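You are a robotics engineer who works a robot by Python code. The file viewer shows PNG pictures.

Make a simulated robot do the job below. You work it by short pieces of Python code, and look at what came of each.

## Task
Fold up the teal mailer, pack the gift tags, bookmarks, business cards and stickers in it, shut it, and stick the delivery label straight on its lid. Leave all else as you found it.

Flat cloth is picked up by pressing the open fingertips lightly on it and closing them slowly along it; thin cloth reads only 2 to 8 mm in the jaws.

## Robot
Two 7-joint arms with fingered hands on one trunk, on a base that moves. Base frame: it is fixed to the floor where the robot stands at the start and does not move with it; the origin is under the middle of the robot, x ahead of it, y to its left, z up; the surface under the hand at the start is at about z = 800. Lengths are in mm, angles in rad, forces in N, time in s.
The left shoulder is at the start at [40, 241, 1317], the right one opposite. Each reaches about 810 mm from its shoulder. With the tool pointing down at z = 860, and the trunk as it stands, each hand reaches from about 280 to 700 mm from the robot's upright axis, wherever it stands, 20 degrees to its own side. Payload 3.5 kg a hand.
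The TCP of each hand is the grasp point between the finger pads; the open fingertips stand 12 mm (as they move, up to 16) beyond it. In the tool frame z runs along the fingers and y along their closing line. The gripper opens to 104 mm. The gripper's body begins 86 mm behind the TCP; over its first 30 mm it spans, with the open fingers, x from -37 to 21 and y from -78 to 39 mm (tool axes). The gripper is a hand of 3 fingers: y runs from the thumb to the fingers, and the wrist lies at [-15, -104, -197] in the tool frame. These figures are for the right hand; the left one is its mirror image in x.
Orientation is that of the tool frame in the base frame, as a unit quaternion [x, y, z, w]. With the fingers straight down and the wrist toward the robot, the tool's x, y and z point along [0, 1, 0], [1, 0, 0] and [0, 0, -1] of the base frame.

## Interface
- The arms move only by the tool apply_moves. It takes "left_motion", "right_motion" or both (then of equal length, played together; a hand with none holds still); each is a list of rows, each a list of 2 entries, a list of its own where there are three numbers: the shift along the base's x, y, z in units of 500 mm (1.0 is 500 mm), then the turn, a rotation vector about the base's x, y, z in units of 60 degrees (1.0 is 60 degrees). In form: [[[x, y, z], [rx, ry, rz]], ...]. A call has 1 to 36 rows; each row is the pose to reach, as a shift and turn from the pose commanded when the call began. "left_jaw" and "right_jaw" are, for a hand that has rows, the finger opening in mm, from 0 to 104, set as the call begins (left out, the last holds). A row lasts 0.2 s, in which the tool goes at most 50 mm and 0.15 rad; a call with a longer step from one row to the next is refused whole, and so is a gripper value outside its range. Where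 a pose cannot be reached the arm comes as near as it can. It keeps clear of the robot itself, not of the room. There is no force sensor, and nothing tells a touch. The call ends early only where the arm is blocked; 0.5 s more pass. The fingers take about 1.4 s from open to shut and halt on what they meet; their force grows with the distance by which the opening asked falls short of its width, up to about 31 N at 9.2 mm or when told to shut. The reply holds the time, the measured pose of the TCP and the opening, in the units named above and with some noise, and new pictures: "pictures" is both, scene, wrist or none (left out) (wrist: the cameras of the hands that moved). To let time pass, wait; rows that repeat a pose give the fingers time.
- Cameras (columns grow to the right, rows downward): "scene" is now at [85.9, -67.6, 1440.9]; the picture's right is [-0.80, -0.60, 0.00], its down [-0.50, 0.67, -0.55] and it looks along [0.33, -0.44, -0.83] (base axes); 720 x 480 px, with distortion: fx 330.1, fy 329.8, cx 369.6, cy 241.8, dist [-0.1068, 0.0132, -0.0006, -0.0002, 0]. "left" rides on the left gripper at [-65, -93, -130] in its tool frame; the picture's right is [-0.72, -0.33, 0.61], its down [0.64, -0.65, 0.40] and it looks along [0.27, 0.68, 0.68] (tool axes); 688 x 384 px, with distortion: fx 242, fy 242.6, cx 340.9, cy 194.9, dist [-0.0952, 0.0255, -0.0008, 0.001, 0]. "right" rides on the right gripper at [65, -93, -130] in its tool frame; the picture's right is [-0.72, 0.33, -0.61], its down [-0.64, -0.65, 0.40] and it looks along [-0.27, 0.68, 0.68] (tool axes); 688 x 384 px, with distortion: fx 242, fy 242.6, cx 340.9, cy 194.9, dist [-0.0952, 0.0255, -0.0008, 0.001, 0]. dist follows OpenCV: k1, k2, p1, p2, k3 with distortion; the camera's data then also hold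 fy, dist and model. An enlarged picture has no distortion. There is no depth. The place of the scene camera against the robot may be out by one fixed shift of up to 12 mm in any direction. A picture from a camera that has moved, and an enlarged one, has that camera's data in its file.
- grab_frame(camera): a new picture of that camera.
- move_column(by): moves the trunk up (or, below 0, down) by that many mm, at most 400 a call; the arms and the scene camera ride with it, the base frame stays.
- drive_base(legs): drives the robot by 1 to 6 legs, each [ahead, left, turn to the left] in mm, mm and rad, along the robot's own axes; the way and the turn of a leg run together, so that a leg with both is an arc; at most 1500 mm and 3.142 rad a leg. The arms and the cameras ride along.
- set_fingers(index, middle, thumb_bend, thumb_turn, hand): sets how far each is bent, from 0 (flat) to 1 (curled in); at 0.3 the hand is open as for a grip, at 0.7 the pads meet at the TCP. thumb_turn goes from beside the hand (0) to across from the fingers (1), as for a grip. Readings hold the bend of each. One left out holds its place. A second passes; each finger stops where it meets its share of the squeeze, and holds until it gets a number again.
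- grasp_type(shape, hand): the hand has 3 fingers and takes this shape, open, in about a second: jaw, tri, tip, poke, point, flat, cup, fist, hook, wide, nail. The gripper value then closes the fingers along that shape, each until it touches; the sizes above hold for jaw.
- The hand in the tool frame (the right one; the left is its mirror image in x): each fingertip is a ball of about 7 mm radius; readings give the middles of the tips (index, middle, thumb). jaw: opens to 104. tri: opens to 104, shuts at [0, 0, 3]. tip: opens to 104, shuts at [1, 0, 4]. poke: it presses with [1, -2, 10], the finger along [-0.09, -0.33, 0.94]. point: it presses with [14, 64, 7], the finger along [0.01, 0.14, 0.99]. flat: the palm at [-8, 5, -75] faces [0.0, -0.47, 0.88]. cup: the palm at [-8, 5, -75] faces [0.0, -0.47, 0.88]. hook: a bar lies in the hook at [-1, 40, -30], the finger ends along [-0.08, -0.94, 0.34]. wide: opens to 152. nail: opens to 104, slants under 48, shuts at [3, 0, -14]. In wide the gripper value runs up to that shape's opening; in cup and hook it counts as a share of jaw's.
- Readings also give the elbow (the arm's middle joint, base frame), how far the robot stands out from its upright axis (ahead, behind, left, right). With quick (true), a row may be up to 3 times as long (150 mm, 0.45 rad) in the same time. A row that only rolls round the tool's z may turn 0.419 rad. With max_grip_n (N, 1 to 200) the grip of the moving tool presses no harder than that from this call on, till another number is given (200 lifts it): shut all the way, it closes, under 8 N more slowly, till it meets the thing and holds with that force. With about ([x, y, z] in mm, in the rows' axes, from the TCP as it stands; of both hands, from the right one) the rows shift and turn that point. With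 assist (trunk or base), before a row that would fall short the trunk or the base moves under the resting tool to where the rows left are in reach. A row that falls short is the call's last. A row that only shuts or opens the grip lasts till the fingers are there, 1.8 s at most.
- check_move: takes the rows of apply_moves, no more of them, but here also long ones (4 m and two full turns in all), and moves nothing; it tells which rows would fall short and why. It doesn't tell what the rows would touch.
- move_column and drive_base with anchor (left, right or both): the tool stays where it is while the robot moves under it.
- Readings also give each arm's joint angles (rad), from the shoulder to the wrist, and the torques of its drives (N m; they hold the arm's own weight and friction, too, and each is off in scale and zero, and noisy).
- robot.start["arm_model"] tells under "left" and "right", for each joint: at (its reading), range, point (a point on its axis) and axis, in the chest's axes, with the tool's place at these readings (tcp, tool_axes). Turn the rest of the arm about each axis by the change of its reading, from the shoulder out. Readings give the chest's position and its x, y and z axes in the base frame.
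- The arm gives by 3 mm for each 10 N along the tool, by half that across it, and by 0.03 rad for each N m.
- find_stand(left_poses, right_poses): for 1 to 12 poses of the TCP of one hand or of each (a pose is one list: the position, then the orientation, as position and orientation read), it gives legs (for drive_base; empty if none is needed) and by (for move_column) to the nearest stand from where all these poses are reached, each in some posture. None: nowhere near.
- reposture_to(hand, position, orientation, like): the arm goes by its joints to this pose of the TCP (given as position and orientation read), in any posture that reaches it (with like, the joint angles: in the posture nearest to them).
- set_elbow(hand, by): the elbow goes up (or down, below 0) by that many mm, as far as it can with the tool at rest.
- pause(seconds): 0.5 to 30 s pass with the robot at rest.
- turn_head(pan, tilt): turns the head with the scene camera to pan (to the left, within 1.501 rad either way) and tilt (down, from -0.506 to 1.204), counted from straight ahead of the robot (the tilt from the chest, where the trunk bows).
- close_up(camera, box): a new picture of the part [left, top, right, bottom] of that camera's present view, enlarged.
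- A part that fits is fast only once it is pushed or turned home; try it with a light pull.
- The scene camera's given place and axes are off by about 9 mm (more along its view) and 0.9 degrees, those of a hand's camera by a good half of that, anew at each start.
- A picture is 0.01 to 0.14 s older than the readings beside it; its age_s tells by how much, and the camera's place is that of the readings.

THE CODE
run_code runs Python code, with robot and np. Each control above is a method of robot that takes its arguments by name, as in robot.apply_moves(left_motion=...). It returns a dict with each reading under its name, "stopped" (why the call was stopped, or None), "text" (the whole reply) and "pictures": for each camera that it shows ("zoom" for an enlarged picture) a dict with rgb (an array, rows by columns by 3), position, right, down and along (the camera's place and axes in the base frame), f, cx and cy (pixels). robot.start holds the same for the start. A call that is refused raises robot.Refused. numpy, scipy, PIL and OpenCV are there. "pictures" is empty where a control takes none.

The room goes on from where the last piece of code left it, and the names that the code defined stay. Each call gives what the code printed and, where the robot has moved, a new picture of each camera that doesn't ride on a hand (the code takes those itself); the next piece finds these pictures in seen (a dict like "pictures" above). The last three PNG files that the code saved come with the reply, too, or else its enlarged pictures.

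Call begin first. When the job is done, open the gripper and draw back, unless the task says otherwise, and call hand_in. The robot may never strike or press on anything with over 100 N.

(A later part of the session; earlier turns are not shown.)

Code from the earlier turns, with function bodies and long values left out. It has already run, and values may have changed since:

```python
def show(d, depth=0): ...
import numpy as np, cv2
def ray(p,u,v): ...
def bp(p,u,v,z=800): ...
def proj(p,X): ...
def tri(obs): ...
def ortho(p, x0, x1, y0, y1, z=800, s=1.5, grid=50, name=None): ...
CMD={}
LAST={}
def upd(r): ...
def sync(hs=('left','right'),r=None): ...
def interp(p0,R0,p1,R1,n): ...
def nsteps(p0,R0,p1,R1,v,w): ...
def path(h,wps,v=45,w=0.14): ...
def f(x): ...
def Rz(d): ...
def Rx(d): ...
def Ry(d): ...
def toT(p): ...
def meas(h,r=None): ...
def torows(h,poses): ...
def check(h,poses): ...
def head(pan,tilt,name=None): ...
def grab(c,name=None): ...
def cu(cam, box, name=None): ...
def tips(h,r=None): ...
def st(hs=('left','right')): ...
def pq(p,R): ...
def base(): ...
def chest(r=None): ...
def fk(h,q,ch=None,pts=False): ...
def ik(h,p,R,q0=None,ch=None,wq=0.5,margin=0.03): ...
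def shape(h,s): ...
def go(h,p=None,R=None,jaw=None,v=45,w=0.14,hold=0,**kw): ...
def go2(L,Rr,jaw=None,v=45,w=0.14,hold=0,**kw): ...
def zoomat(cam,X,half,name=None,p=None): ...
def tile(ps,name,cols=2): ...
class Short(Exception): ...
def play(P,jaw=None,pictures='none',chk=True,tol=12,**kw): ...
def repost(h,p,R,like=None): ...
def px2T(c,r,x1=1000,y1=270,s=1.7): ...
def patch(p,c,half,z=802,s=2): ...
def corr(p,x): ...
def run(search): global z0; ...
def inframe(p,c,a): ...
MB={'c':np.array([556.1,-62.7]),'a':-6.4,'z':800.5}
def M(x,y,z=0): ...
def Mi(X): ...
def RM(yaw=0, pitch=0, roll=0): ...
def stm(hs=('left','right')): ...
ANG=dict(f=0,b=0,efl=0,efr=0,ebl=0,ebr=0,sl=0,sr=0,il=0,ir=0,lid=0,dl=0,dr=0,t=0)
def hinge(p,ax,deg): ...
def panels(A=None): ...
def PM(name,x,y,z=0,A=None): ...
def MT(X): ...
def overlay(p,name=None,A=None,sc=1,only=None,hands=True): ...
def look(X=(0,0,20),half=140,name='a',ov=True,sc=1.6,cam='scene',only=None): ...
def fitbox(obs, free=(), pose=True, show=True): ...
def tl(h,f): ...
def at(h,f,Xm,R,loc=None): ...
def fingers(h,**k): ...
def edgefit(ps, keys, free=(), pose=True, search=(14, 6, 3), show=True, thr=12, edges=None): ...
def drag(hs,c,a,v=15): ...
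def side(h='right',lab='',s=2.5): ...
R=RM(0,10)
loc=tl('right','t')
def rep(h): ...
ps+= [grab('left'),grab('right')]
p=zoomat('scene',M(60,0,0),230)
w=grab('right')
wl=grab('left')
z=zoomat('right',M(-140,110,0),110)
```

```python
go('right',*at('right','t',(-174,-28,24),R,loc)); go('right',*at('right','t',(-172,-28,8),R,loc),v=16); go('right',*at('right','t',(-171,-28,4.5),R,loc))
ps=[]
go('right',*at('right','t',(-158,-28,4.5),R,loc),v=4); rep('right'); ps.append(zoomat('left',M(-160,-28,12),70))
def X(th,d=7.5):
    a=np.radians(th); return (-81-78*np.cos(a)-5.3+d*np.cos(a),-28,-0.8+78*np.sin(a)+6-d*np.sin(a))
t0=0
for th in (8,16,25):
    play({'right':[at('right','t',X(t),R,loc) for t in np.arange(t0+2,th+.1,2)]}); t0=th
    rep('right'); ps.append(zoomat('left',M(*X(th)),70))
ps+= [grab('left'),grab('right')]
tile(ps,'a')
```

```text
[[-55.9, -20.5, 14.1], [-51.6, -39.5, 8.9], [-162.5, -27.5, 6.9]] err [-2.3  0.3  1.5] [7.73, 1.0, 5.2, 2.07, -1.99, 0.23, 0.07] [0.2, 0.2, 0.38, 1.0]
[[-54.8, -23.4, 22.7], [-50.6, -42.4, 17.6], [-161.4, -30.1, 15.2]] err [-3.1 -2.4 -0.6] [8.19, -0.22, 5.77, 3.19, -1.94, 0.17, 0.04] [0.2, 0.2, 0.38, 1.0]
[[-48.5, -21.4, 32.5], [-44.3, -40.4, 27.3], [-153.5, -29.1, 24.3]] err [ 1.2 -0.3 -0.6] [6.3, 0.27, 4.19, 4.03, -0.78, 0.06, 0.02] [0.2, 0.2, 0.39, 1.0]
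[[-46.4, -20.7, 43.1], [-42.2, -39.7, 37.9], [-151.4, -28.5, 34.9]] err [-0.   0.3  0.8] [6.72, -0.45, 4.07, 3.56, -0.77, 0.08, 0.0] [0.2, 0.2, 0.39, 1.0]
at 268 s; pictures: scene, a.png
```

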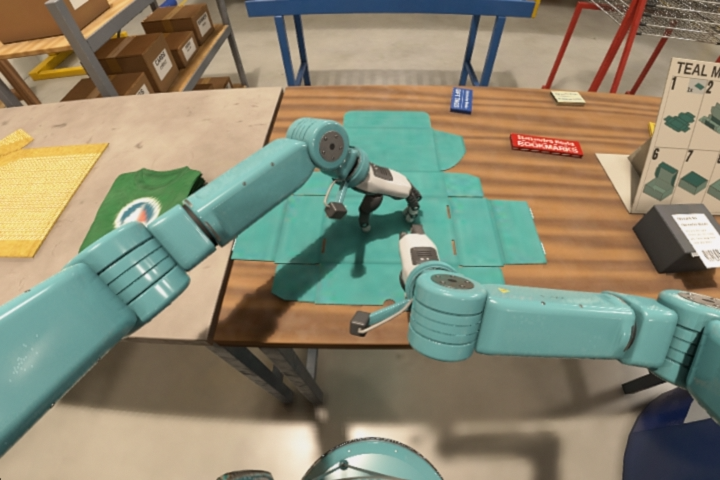

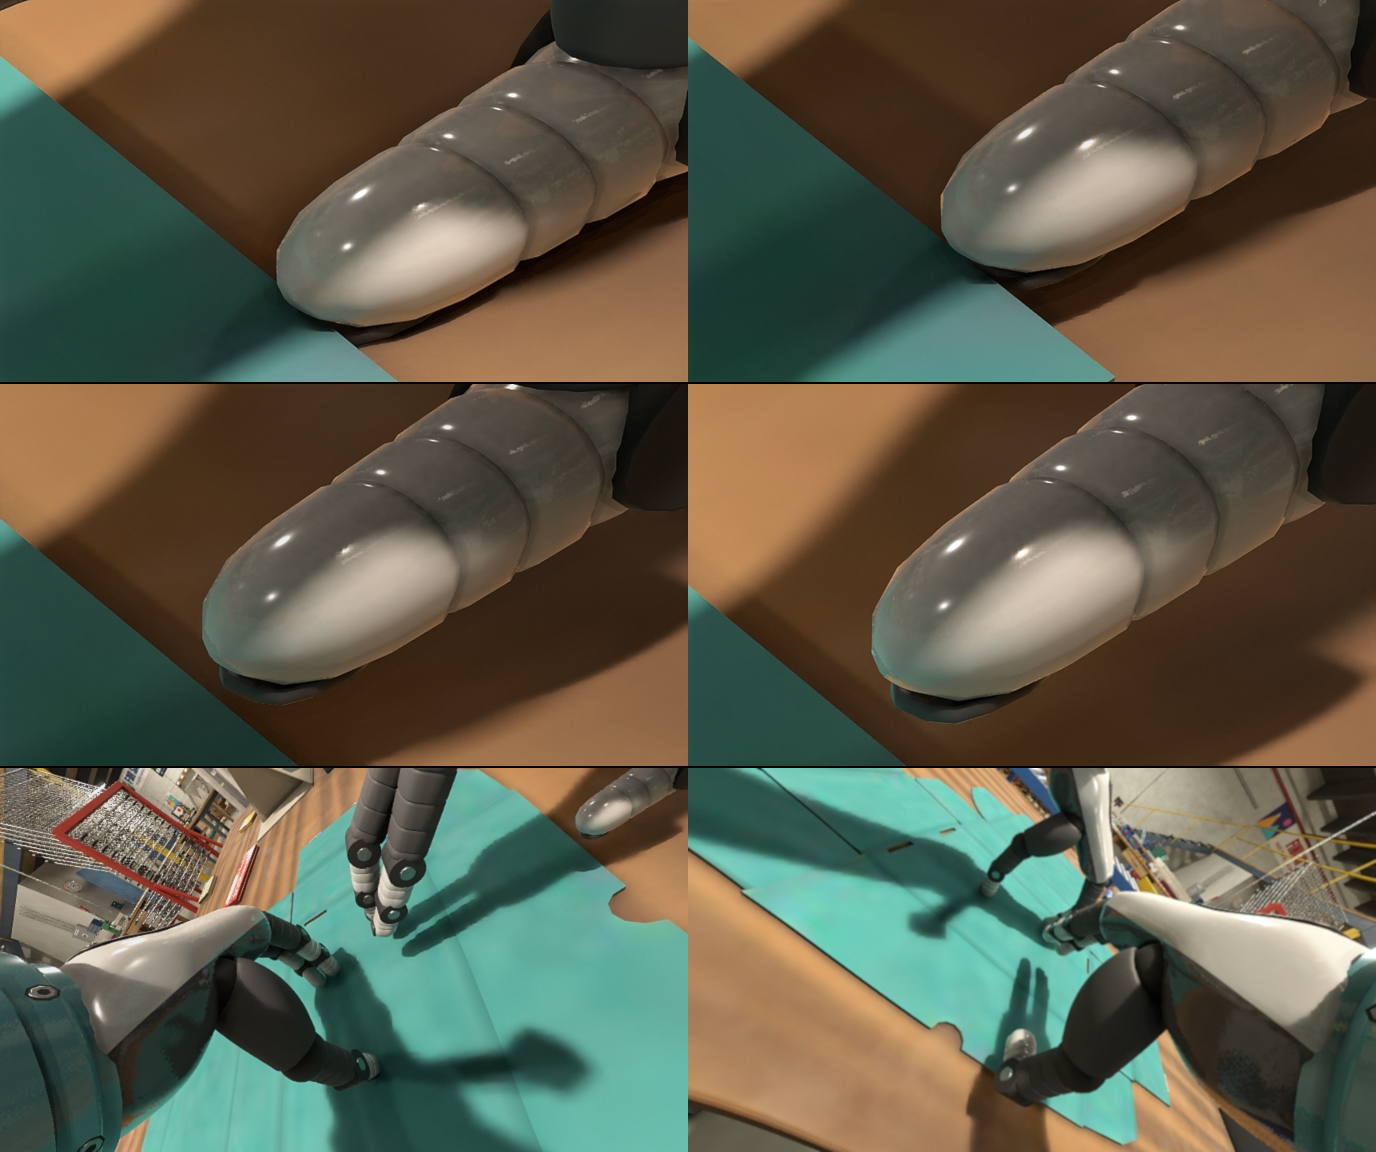

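```python
go('right',*at('right','t',(-176,-28,45),R,loc))
fingers('right',index=1,middle=1); upd(robot.pause(seconds=1.5)); print(LAST['right_fingertips'])
p=zoomat('scene',M(60,0,0),230)
edgefit([p],['t','ebr','il','ir','dl','dr'])
R=RM(0,3); loc=tl('right','t')
go('right',*at('right','t',(-173,-28,9),R,loc),v=16); go('right',*at('right','t',(-172,-28,5),R,loc)); rep('right')
ps=[]
go('right',*at('right','t',(-159,-28,5),R,loc),v=4); rep('right'); ps.append(zoomat('left',M(-160,-28,12),70))
def X(th,d=5.5):
    return Ry(th).apply([-78-5.3+d,0,7])+[-81,-28,-0.8]
t0=0
for th in (8,16,26):
    play({'right':[at('right','t',X(t),RM(0,3-t),loc) for t in np.arange(t0+2,th+.1,2)]}); t0=th
    rep('right'); ps.append(zoomat('left',M(*X(th)),70))
ps+= [grab('left'),grab('right')]
tile(ps,'a')
```

```text
right [0.72, 0.72, 0.39, 1.0] [[5.8, 2.4, 0.7], [-10.0, 6.8, -4.2], [0.0, -32.0, -14.2]]
[[3.2, -18.4, -25.8], [-9.9, -15.0, -49.2], [0.0, -32.0, -14.2]]
box [532.5 -66.5] -1.35 {} n 141 of 194 med 0.38
[[-148.8, -23.2, 48.1], [-149.2, -37.9, 49.1], [-171.0, -27.9, 4.9]] err [-0.6 -0.   0. ] [6.0, -0.14, 3.55, 3.59, -0.6, 0.09, -0.02] [1.0, 1.0, 0.39, 1.0]
[[-137.6, -22.4, 49.8], [-138.6, -37.7, 50.0], [-163.3, -28.5, 5.4]] err [-3.3  0.   0.8] [7.55, 0.84, 4.79, 1.78, -2.08, 0.54, 0.11] [1.0, 1.0, 0.38, 1.0]
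[[-129.1, -24.2, 55.0], [-130.1, -39.5, 55.4], [-160.6, -28.7, 14.9]] err [-2.3 -1.7 -2. ] [9.02, -0.33, 5.83, 3.17, -1.66, 0.35, 0.04] [1.0, 1.0, 0.38, 1.0]
[[-118.8, -23.9, 63.3], [-119.6, -39.2, 63.8], [-154.4, -29.0, 27.0]] err [-0.4 -1.4  0.5] [7.66, -0.51, 4.49, 3.32, -0.39, 0.06, -0.02] [1.0, 1.0, 0.39, 1.0]
[[-106.5, -23.4, 68.2], [-107.3, -38.7, 68.7], [-147.9, -28.2, 38.6]] err [ 0.2 -0.6 -0.2] [8.08, -0.76, 4.2, 3.2, -0.19, 0.21, -0.02] [1.0, 1.0, 0.39, 1.0]
at 278 s; pictures: scene, a.png
```

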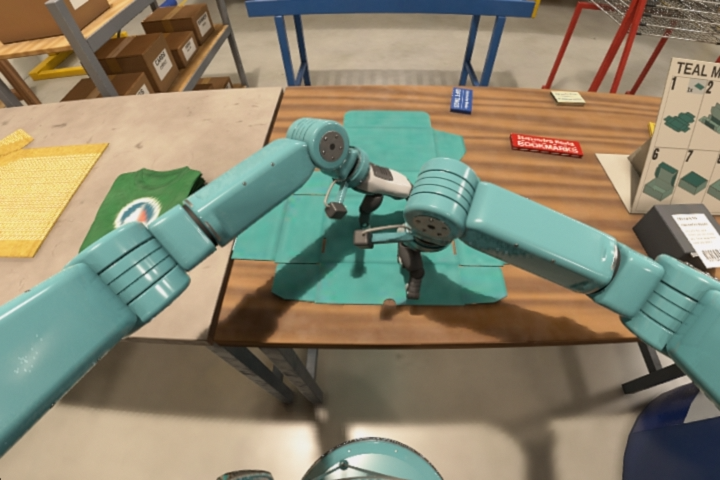

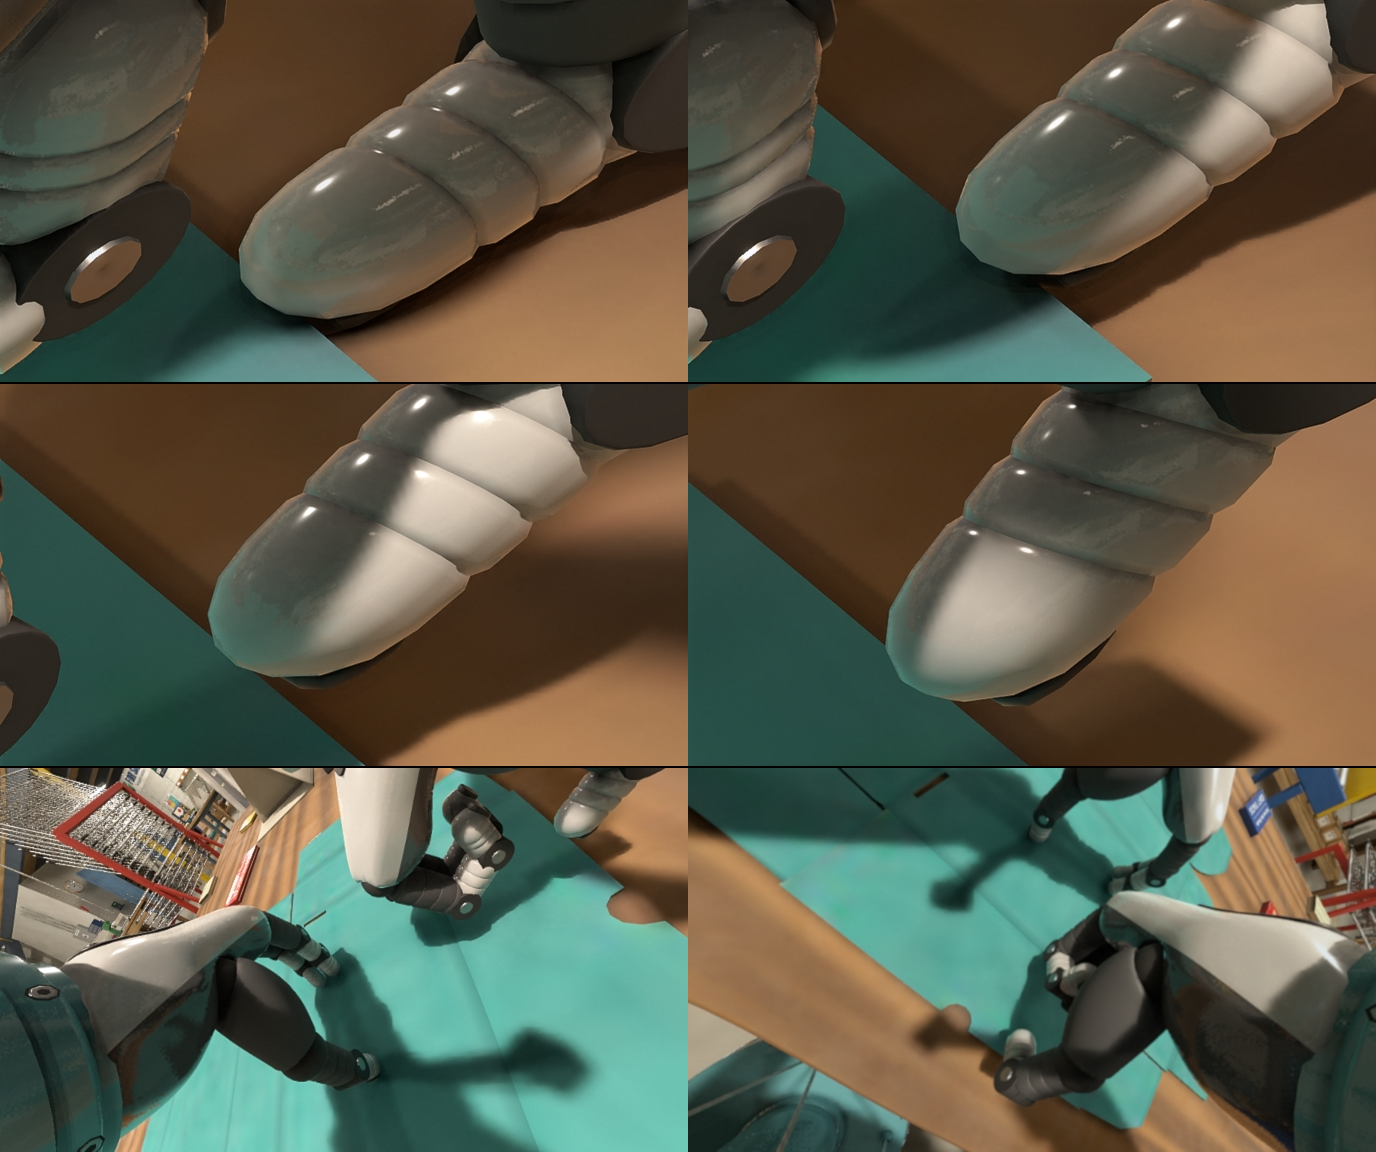

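```python
go('right',*at('right','t',(-170,-60,70),RM(0,-5),loc))
go('left',CMD['left'][0]+[0,0,60])
go2((M(20,240,70),RM(0,-10)),(M(20,-240,70),RM(0,-10)))
shape('left','nail'); shape('right','nail')
go2((None,None),(None,None),jaw={'left':48,'right':48},hold=6)
p=zoomat('scene',M(60,0,0),230)
edgefit([p],['f','t','efl','efr','ebr','ebl','dl','dr'])
print(LAST['left_fingertips'],LAST['right_fingertips'])
R=RM(0,-10); lL=tl('left','i'); lR=tl('right','i')
go2(at('left','i',(95,246,40),R,lL),at('right','i',(95,-246,40),R,lR))
for z in (14,10,8,6):
    go2(at('left','i',(93,246,z),R,lL),at('right','i',(93,-246,z),R,lR),v=15); print(z); rep('left'); rep('right')
tile([zoomat('left',M(85,246,5),100),zoomat('right',M(85,-246,5),100)],'a')
```

```text
box [534.1 -65.5] -1.53 {} n 193 of 205 med 0.43
[[-1.1, 30.8, -13.8], [8.9, -4.3, -47.3], [-0.6, -30.7, -15.2]] [[1.9, 31.2, -14.3], [-8.9, -3.3, -47.6], [1.2, -31.6, -13.6]]
14
[[93.5, 244.9, 11.3], [64.6, 254.9, 50.3], [33.1, 244.6, 22.6]] err [ 0.5 -1.2 -2.8] [14.98, 2.25, 3.74, 3.17, -0.27, 0.39, 0.28] [0.6, 0.93, 0.39, 1.0]
[[91.9, -247.3, 14.7], [63.6, -258.1, 53.4], [29.9, -248.2, 24.7]] err [-1.  -1.4  0.6] [9.67, 2.85, 5.05, 2.85, -0.25, 0.31, 0.05] [0.6, 0.93, 0.39, 1.0]
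10
[[94.6, 245.6, 8.6], [65.7, 255.6, 47.6], [34.3, 245.2, 19.8]] err [ 1.6 -0.6 -1.5] [14.55, 1.62, 3.2, 2.98, -0.29, 0.46, 0.33] [0.6, 0.93, 0.39, 1.0]
[[93.2, -245.4, 11.0], [64.9, -256.3, 49.7], [31.2, -246.3, 21.0]] err [0.2 0.5 0.9] [9.26, 2.4, 4.94, 2.93, -0.29, 0.33, 0.05] [0.6, 0.93, 0.39, 1.0]
8
[[93.5, 246.8, 6.2], [64.6, 256.7, 45.2], [33.2, 246.4, 17.4]] err [ 0.6  0.6 -1.9] [14.29, 1.83, 3.3, 2.64, -0.28, 0.49, 0.22] [0.6, 0.93, 0.39, 1.0]
[[92.4, -246.0, 9.1], [64.0, -256.8, 47.8], [30.3, -246.9, 19.1]] err [-0.6 -0.1  1. ] [9.46, 2.07, 4.67, 2.62, -0.25, 0.4, 0.01] [0.6, 0.93, 0.39, 1.0]
6
[[93.3, 246.2, 3.8], [64.3, 256.1, 42.8], [32.9, 245.8, 15.0]] err [ 0.3 -0.  -2.3] [14.47, 1.5, 3.33, 3.1, -0.28, 0.28, 0.28] [0.6, 0.93, 0.39, 1.0]
[[93.5, -245.8, 6.3], [65.3, -256.6, 45.1], [31.5, -246.7, 16.4]] err [0.5 0.1 0.3] [9.27, 2.03, 4.77, 2.7, -0.31, 0.44, 0.02] [0.6, 0.93, 0.39, 1.0]
at 291 s; pictures: scene, a.png
```

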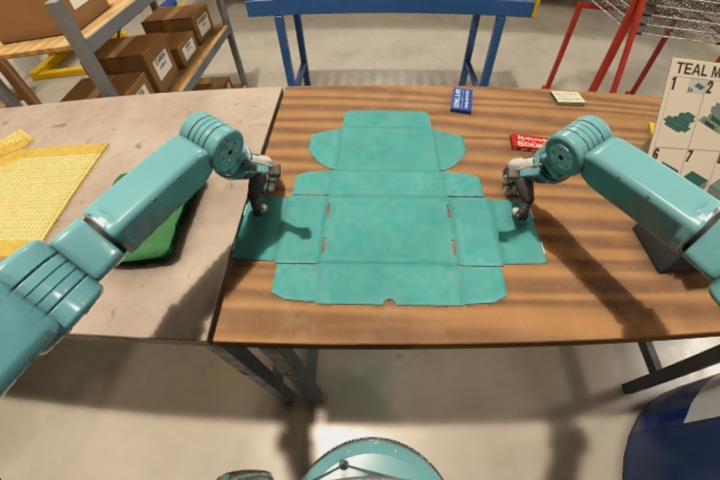

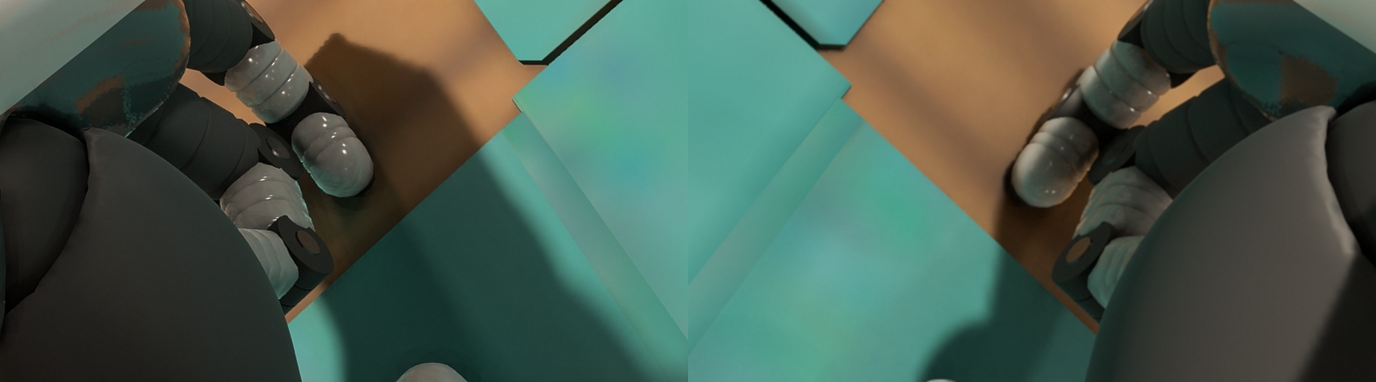

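```python
src12 = r'''
def rep(h): 
    print(h[0],Mi(tips(h)).round(1).tolist(),'err',Rz(-MB['a']).apply(meas(h)[0]-CMD[h][0]).round(1),LAST[h+'_joint torques'],LAST[h+'_bend'])
'''
open('lib12.py','w').write(src12); exec(src12)
for z in (4.5,3,1.5):
    go2(at('left','i',(93,246,z),R,lL),at('right','i',(93,-246,z),R,lR),v=15); print(z); rep('left'); rep('right')
```

```text
4.5
l [[93.1, 245.9, 3.9], [64.2, 255.9, 42.9], [32.7, 245.6, 15.1]] err [ 0.1 -0.3 -0.7] [12.56, 2.37, 2.82, 3.07, -0.11, -0.02, 0.21] [0.6, 0.93, 0.39, 1.0]
r [[93.0, -245.9, 5.5], [64.7, -256.8, 44.2], [31.0, -246.8, 15.5]] err [ 0.  -0.   0.9] [8.68, 2.09, 4.34, 2.41, -0.19, 0.36, 0.03] [0.6, 0.93, 0.39, 1.0]
3
l [[92.3, 245.4, 4.2], [64.7, 255.9, 42.5], [33.3, 245.5, 14.7]] err [ 0.7 -0.3  0.4] [11.75, 1.16, 1.91, 1.83, -0.11, 0.0, 0.24] [0.61, 0.93, 0.39, 1.0]
r [[93.2, -245.9, 5.0], [64.9, -256.8, 43.7], [31.2, -246.8, 15.0]] err [ 0.2 -0.1  1.9] [7.83, 1.82, 3.88, 2.48, -0.12, 0.2, 0.03] [0.6, 0.93, 0.39, 1.0]
1.5
l [[93.5, 243.2, 4.1], [65.8, 253.8, 42.3], [34.5, 243.4, 14.3]] err [ 2.  -2.5  1.7] [10.6, 1.61, 1.64, 2.23, -0.02, -0.07, 0.24] [0.61, 0.93, 0.39, 1.0]
r [[93.6, -247.1, 6.8], [65.7, -256.9, 43.6], [32.1, -246.8, 14.7]] err [ 1.3 -0.1  3.3] [7.5, 1.66, 3.3, 2.01, 0.14, 0.03, 0.0] [0.61, 0.93, 0.39, 1.0]
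at 293 s; pictures: scene
```

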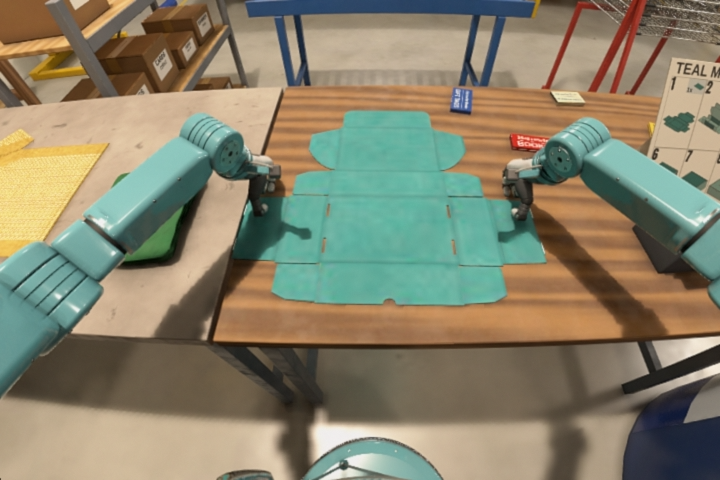

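```python
go2(at('left','i',(93,246,2.5),R,lL),at('right','i',(93,-246,2.5),R,lR))
go2(at('left','i',(81,246,2.5),R,lL),at('right','i',(81,-246,2.5),R,lR),v=6)
drag(['left','right'],MB['c']+[-50,0],-0.8,v=10); rep('left'); rep('right')
p=zoomat('scene',M(60,0,0),230)
c,a=MB['c'].copy(),MB['a']
edgefit([p],['f','t','efl','efr','ebr','ebl','dl','dr'])
overlay(p,'a',sc=1.5); print(c,a)
```

```text
l [[82.1, 244.9, 6.0], [52.6, 255.3, 43.9], [21.5, 244.9, 15.8]] err [ 1.1 -1.   2.3] [9.15, 3.55, 2.31, 1.71, 0.22, -0.4, 0.14] [0.6, 0.93, 0.39, 1.0]
r [[81.4, -247.0, 4.1], [53.0, -256.8, 42.9], [19.5, -246.6, 14.0]] err [0.6 0.1 1.6] [6.59, 3.14, 3.89, 2.36, 0.21, -0.17, -0.05] [0.6, 0.93, 0.39, 1.0]
box [484.9 -65.5] -0.98 {} n 193 of 205 med 0.41
[484.06  -65.538] -0.8
at 296 s; pictures: scene, a.png
```

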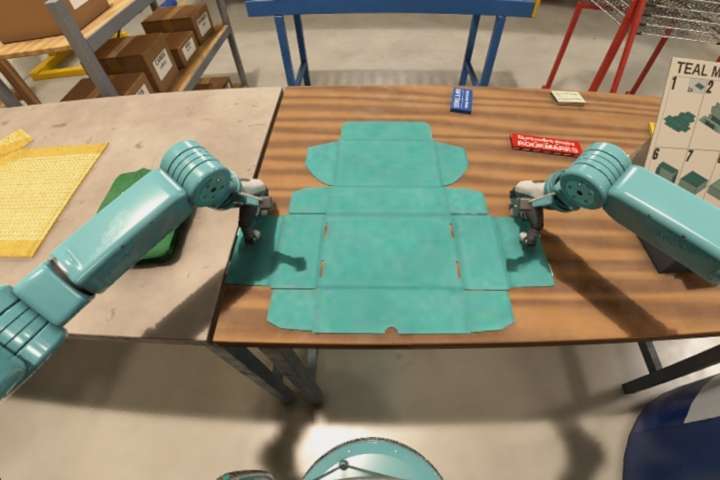

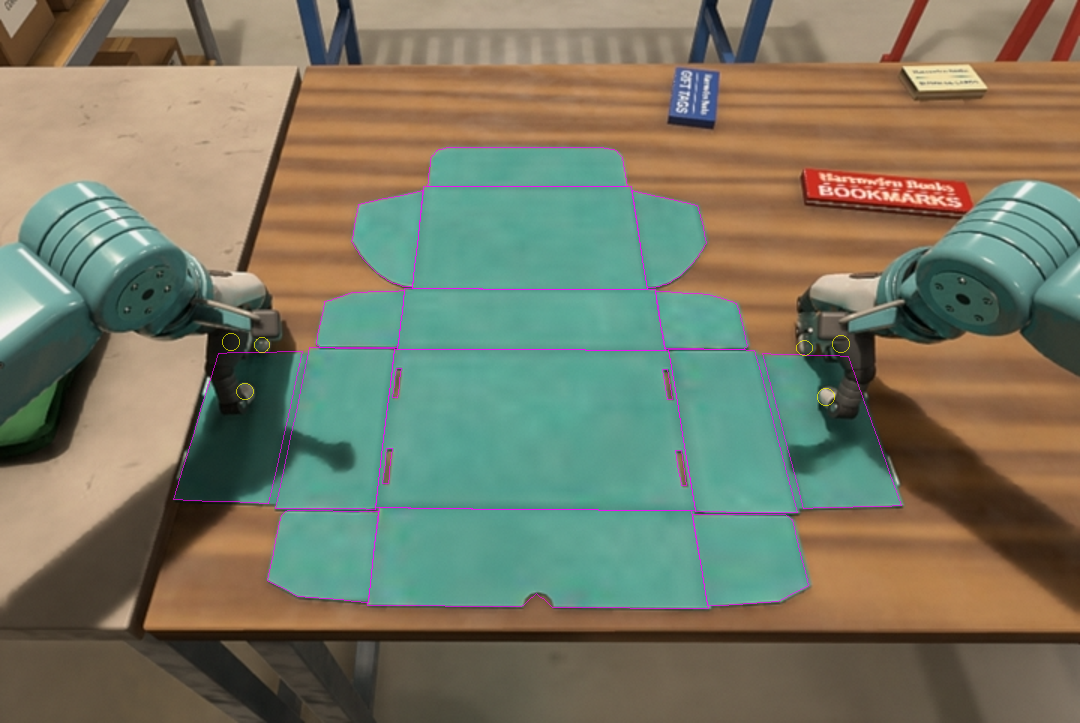

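```python
drag(['left','right'],[427,MB['c'][1]],-0.3,v=10); rep('left'); rep('right')
go2((CMD['left'][0]+[8,0,3],None),(CMD['right'][0]+[8,0,3],None))
go2((CMD['left'][0]+[0,0,80],None),(CMD['right'][0]+[0,0,80],None))
r=upd(robot.drive_base(legs=[[-100,-25,0]])); sync(); print(base())
p=zoomat('scene',M(60,0,0),230)
edgefit([p],['f','t','efl','efr','ebr','ebl','dl','dr'])
overlay(p,'a',sc=1.5)
```

```text
l [[82.1, 244.1, 4.4], [52.7, 254.3, 42.5], [21.5, 244.1, 14.4]] err [ 2.7 -1.9  0.8] [5.61, 3.47, 0.6, 0.95, 0.53, -0.74, 0.11] [0.6, 0.93, 0.39, 1.0]
r [[81.4, -246.7, 5.0], [53.1, -256.3, 43.9], [19.6, -246.3, 15.1]] err [0.7 0.2 2.6] [5.38, 3.22, 3.67, 2.42, -0.02, -0.18, 0.04] [0.6, 0.93, 0.39, 1.0]
(array([-114.9,  -51.1]), np.float64(0.3))
box [428.7 -65.4] -0.37 {} n 193 of 205 med 0.48
at 300 s; pictures: scene, a.png
```

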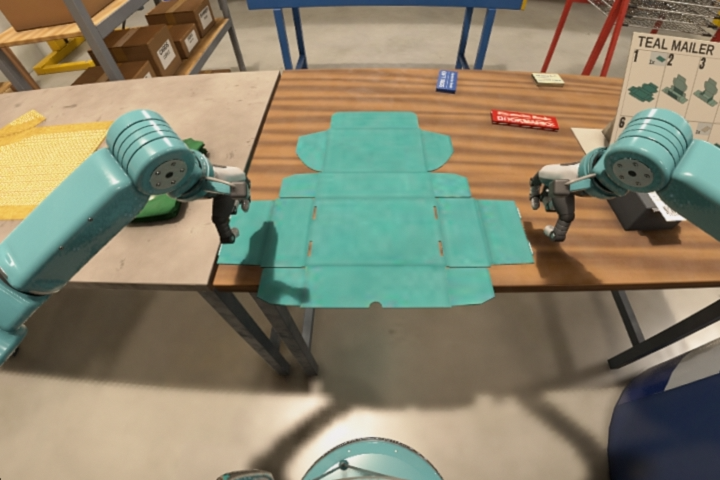

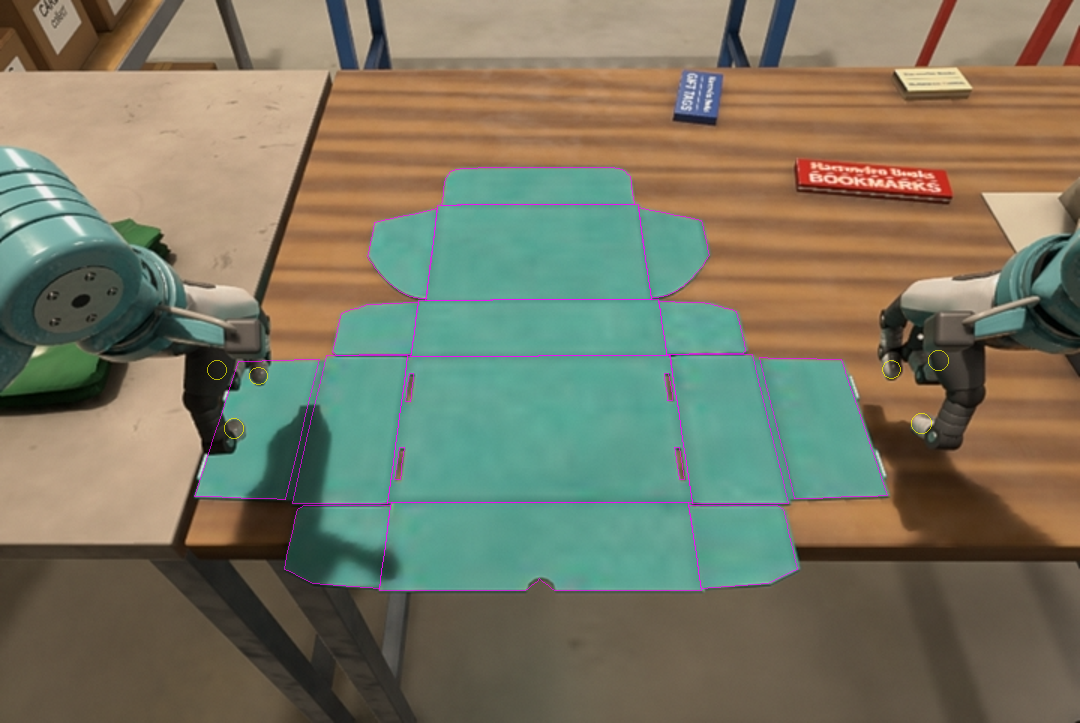

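```python
shape('left','wide'); fingers('right',index=0.2,middle=0.2)
go2((M(-5,55,70),RM(-78)),(M(-120,-120,80),RM(0,15)),jaw={'left':125})
print(LAST['left_fingertips'],LAST['right_fingertips'])
go('left',*at('left','t',(-19,123,14),RM(-78)),v=20); rep('left')
z=Mi(CMD['left'][0])
go('left',M(z[0],z[1],z[2]-14),v=4); rep('left')
R=RM(0,25); loc=tl('right','t')
go('right',*at('right','t',(-180,-65,40),R,loc)); go('right',*at('right','t',(-180,-65,-13),R,loc),v=25); go('right',*at('right','t',(-146,-65,-13),R,loc),v=15); rep('right')
def X(th,r=65): return Ry(th).apply([-r,0,-8])+[-81,-65,-0.8]
play({'right':[at('right','t',X(t),R,loc) for t in np.arange(0,45.1,5)]}); rep('right'); rep('left')
p=zoomat('scene',M(0,0,0),170); ANG['f']=45
overlay(p,'a',sc=1.5); tile([grab('left'),grab('right')],'b')
```

```text
right [0.45, 0.68, 0.39, 1.0] [[6.2, 42.2, -0.9], [-9.7, 23.8, -11.2], [1.2, -31.6, -13.6]]
[[-7.0, 69.6, -4.1], [11.0, 69.6, -1.8], [0.2, -69.6, -4.4]] [[7.9, 71.9, -4.5], [-10.6, 75.8, 0.9], [1.2, -31.6, -13.6]]
l [[2.8, -13.6, 12.1], [20.4, -9.9, 9.8], [-18.6, 124.1, 12.2]] err [ 0.2  1.1 -1.7] [13.85, 0.71, 3.41, 3.54, 0.14, 0.47, 0.34] [0.25, 0.24, 0.0, 1.0]
l [[3.5, -14.6, 11.1], [20.6, -10.3, 10.1], [-18.5, 123.0, 8.8]] err [ 0.6 -0.  10.1] [8.22, -0.05, -0.98, -0.17, -0.73, -0.26, 0.28] [0.25, 0.25, 0.0, 1.0]
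r [[-49.3, -59.1, 22.4], [-43.6, -77.6, 19.2], [-147.0, -65.2, -13.2]] err [-1.  -0.5 -0.1] [5.06, 0.06, 3.16, 4.1, -1.14, 0.04, 0.05] [0.21, 0.2, 0.39, 1.0]
r [[-36.7, -58.9, 72.7], [-30.8, -77.5, 69.6], [-135.7, -65.6, 36.5]] err [-1.4 -0.7 -2.8] [7.24, -0.26, 5.14, 5.32, -2.13, 0.53, 0.17] [0.21, 0.2, 0.38, 1.0]
l [[4.0, -16.7, 8.8], [23.1, -14.6, 7.5], [-19.7, 121.5, 6.5]] err [ 1.6 -2.1  7.7] [6.86, 1.76, -1.55, 0.1, -0.86, -0.82, 0.32] [0.25, 0.24, 0.0, 1.0]
at 315 s; pictures: scene, a.png, b.png
```

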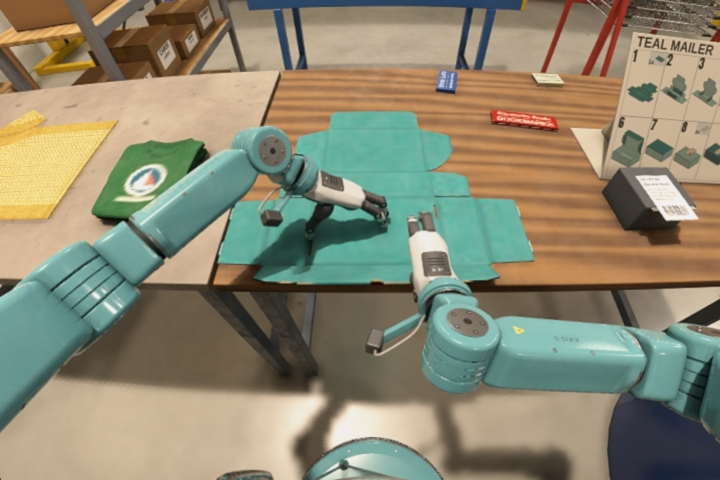

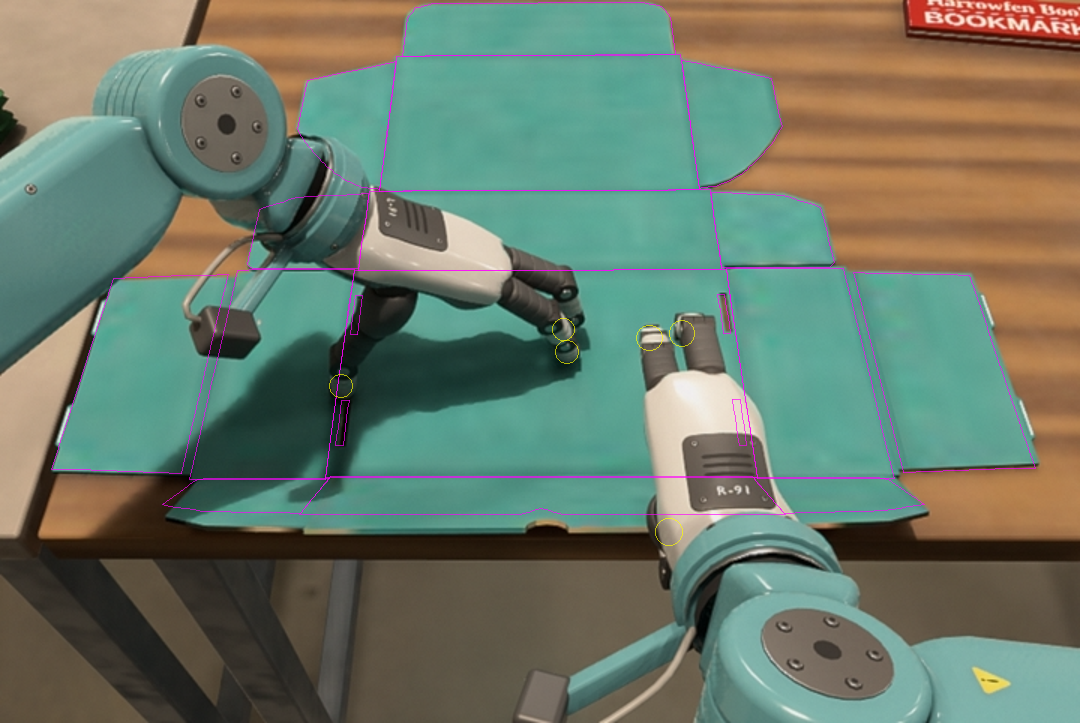

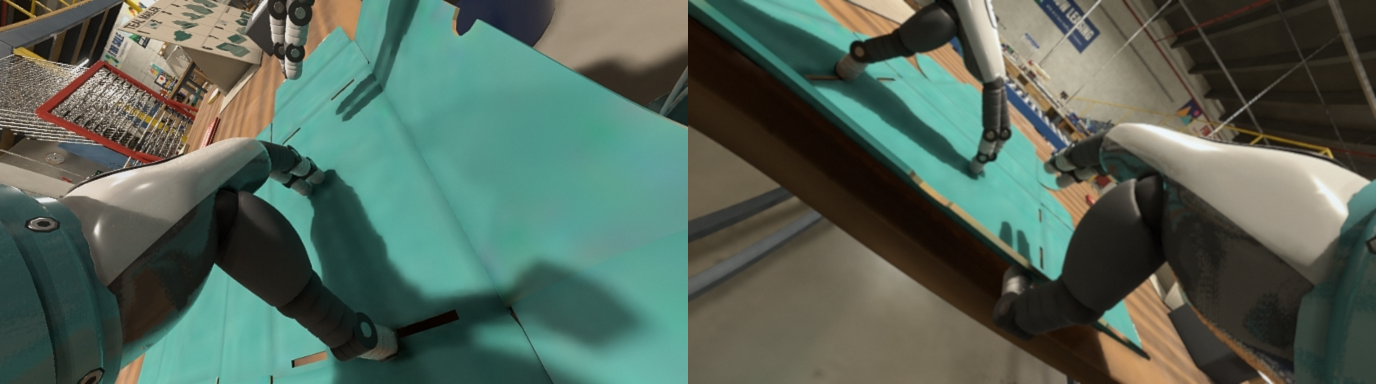

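```python
play({'right':[at('right','t',X(t),RM(0,25-(t-45)/45*12),loc) for t in np.arange(50,95.1,5)]}); rep('right'); rep('left')
p1=zoomat('scene',M(0,0,0),170); ANG['f']=90; I1=overlay(p1,sc=1.3); wl1=grab('left')
play({'right':[at('right','t',X(t),RM(0,25-(t-45)/45*12),loc) for t in np.arange(85,34.9,-10)]}); rep('right')
p2=zoomat('scene',M(0,0,0),170); ANG['f']=60; I2=overlay(p2,sc=1.3); wl2=grab('left')
tile([I1,I2],'a',1); tile([overlay(wl1,A={'f':90},only=['f','base','efr']),overlay(wl2,only=['f','base','efr'])],'b')
```

```text
r [[19.1, -58.6, 77.4], [24.0, -77.1, 72.9], [-85.7, -65.3, 65.3]] err [-0.7 -0.3  0.3] [8.78, 0.47, 5.8, 3.39, -1.58, 0.59, 0.06] [0.21, 0.2, 0.38, 1.0]
l [[5.2, -17.0, 9.8], [22.1, -13.3, 8.4], [-19.4, 120.2, 6.7]] err [ 2.3 -2.5  8.7] [6.95, 2.44, -1.1, 0.39, -0.68, -1.08, 0.23] [0.25, 0.24, 0.0, 1.0]
r [[-43.1, -57.0, 70.6], [-37.1, -75.5, 67.6], [-139.6, -64.1, 30.2]] err [0.  1.4 0.3] [5.67, 0.04, 3.52, 4.37, -0.95, 0.12, 0.02] [0.21, 0.2, 0.39, 1.0]
at 319 s; pictures: scene, a.png, b.png
```

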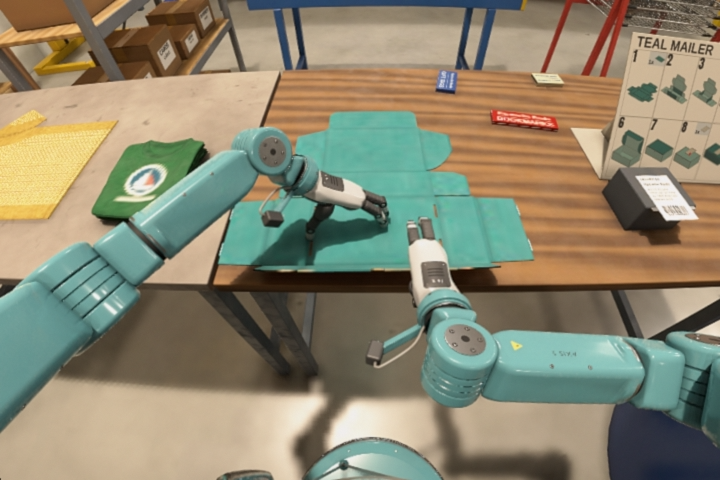

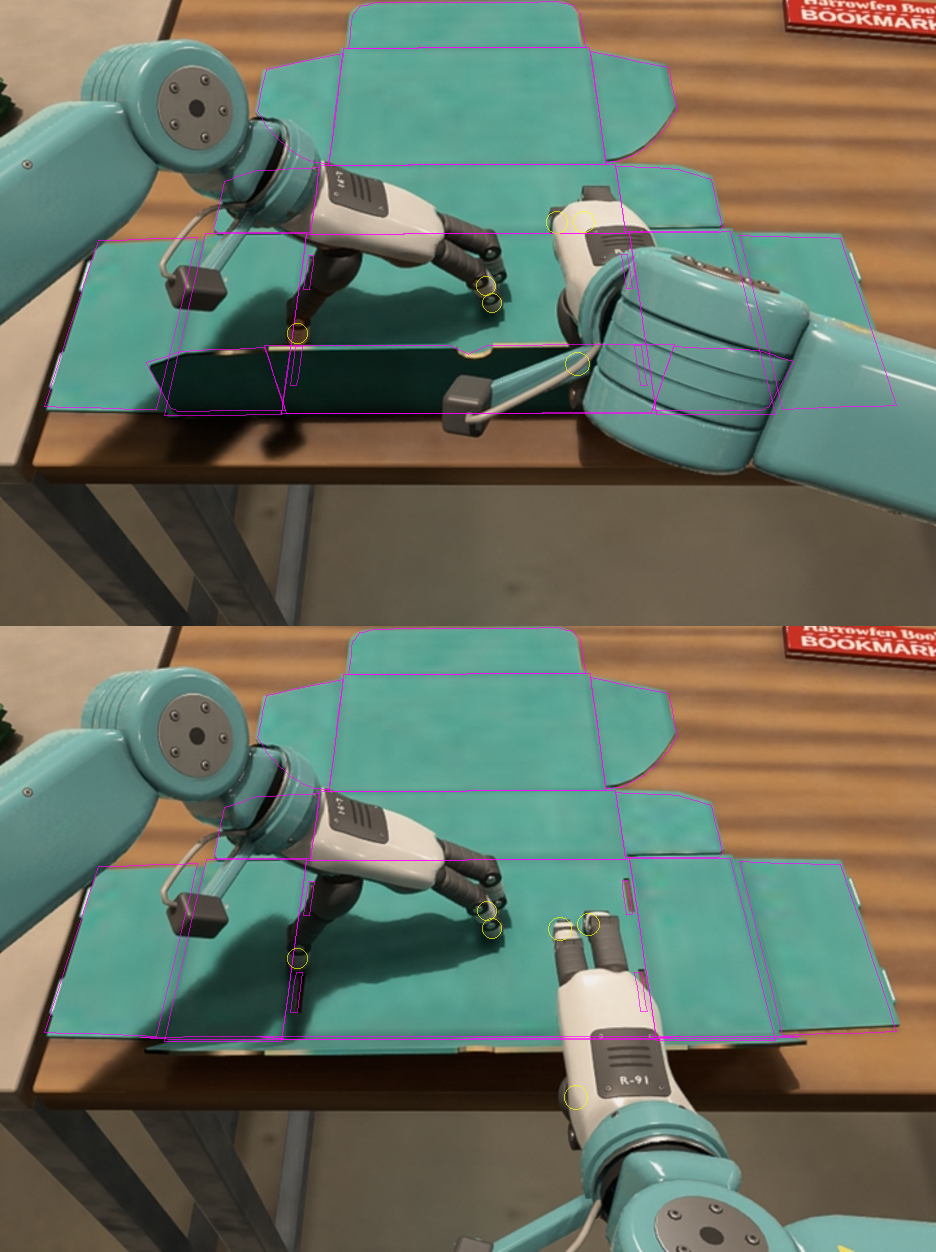

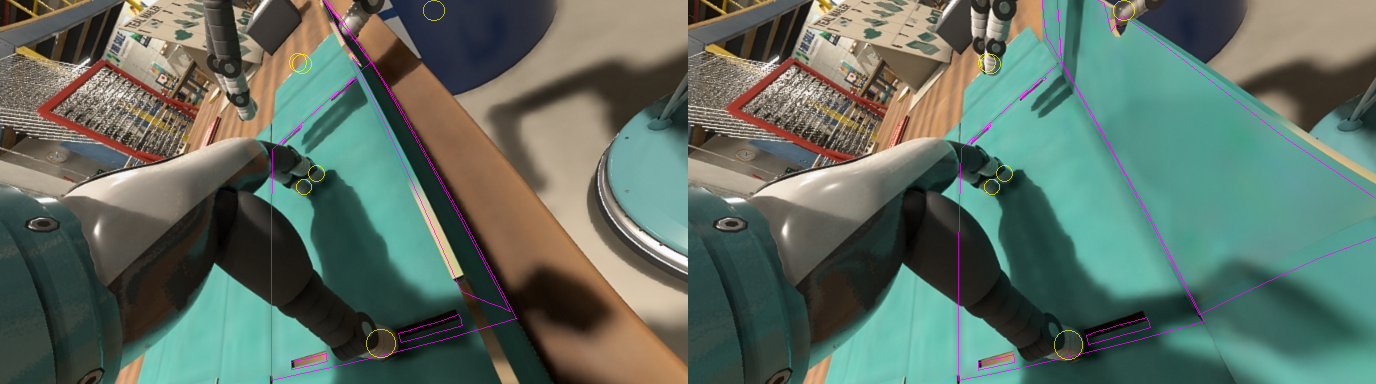

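```python
go('left',CMD['left'][0]+[0,0,25],v=15); 
go('left',CMD['left'][0]+Rz(MB['a']).apply([40,0,0]))
go('left',CMD['left'][0]+[0,0,-12],v=12); go('left',CMD['left'][0]+[0,0,-11],v=4); rep('left')
def PF(t): return at('right','t',X(t),RM(0,max(8,25-(t-45)/45*12)),loc)
play({'right':[PF(t) for t in np.arange(45,128.1,7.5)]}); rep('right')
wl1=grab('left')
play({'right':[PF(t) for t in np.arange(115,59.9,-11)]}); rep('right')
p2=zoomat('scene',M(0,0,0),170); wl2=grab('left')
edgefit([p2],['t','ebr','il','ir','dl','dr'])
ANG['f']=90; overlay(p2,'a',sc=1.5)
tile([overlay(wl1,A={'f':125},only=['f','base','efr'],hands=False),overlay(wl2,only=['f','base','efr'])],'b')
```

```text
l [[41.6, -14.5, 10.0], [58.2, -10.0, 9.0], [19.0, 125.2, 9.3]] err [-1.1  0.1  7.1] [10.27, -0.11, 0.21, 1.46, -0.45, -0.08, 0.25] [0.25, 0.25, 0.0, 1.0]
r [[53.8, -59.4, 61.0], [58.4, -77.9, 56.2], [-51.9, -66.8, 55.1]] err [-2.2 -1.  -0.2] [8.34, 0.69, 4.75, 2.87, -1.45, 0.55, 0.1] [0.21, 0.2, 0.38, 1.0]
r [[-22.2, -59.3, 79.7], [-16.6, -77.8, 76.0], [-122.7, -65.7, 50.6]] err [-1.5 -0.9 -0.6] [6.14, 0.34, 4.23, 3.97, -0.87, 0.19, 0.02] [0.21, 0.2, 0.39, 1.0]
box [431.9 -68.8] 1.28 {} n 146 of 194 med 0.52
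at 327 s; pictures: scene, a.png, b.png
```

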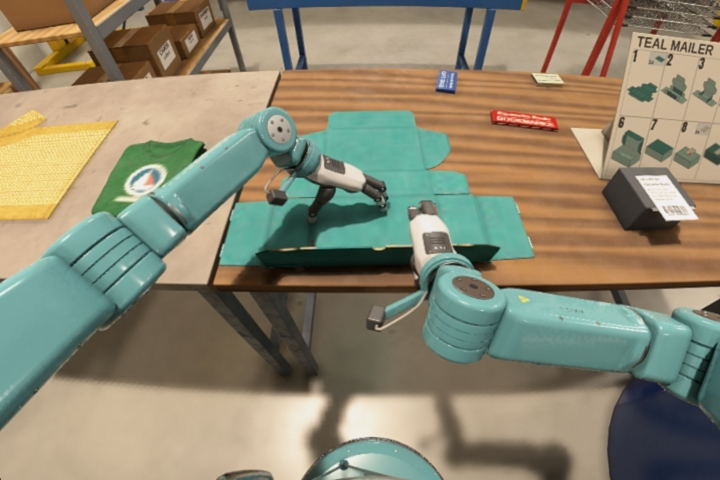

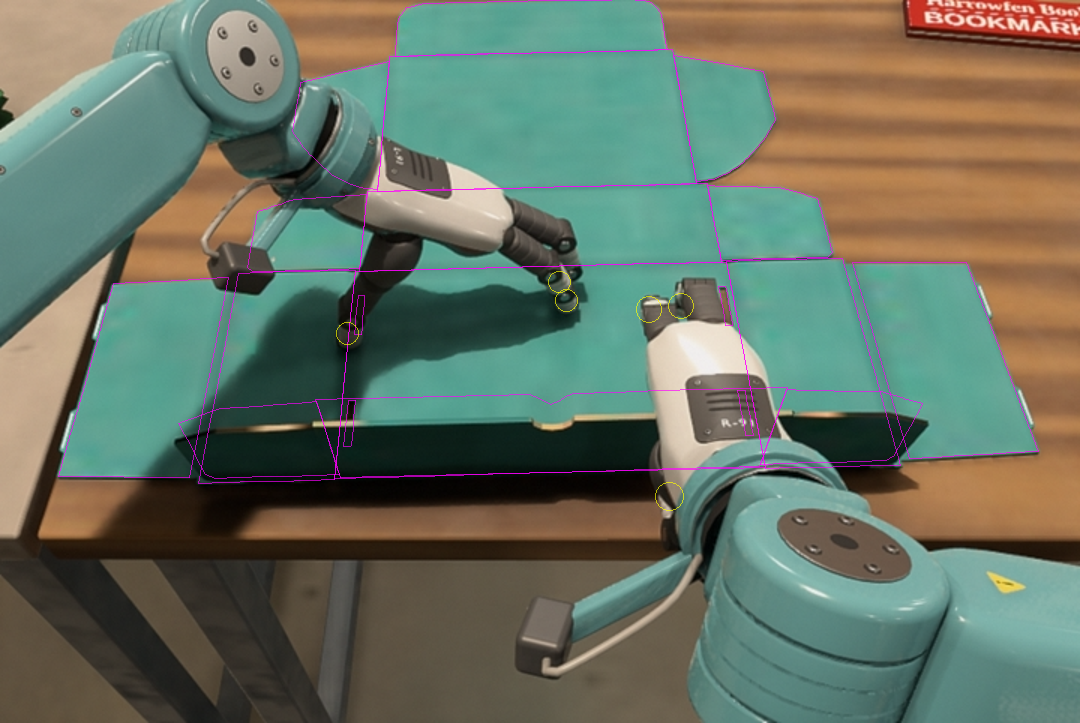

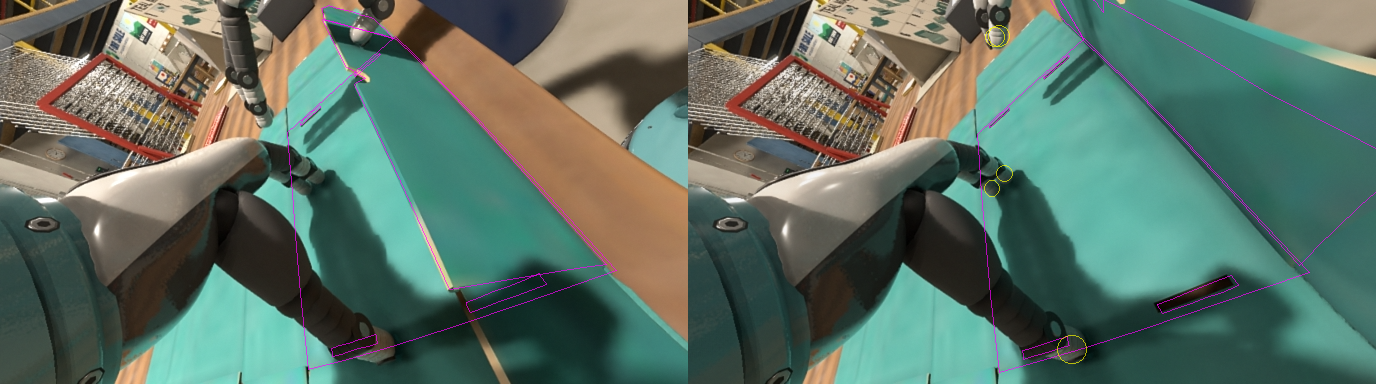

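```python
p2['sc']=1.5
fitbox([(p2,176,439,'efl',-141,198),(p2,927,423,'efr',-141,-198),(p2,532,420,'f',-159,11),(p2,573,419,'f',-159,-11)],free=['f'],pose=False)
upd(robot.pause(seconds=10))
p3=zoomat('scene',M(0,0,0),170); overlay(p3,'a',sc=1.5)
```

```text
box [431.9 -68.8] 1.28 {'f': 79.1} res mm [1.5 0.3 0.6 0.9]
at 337 s; pictures: scene, a.png
```

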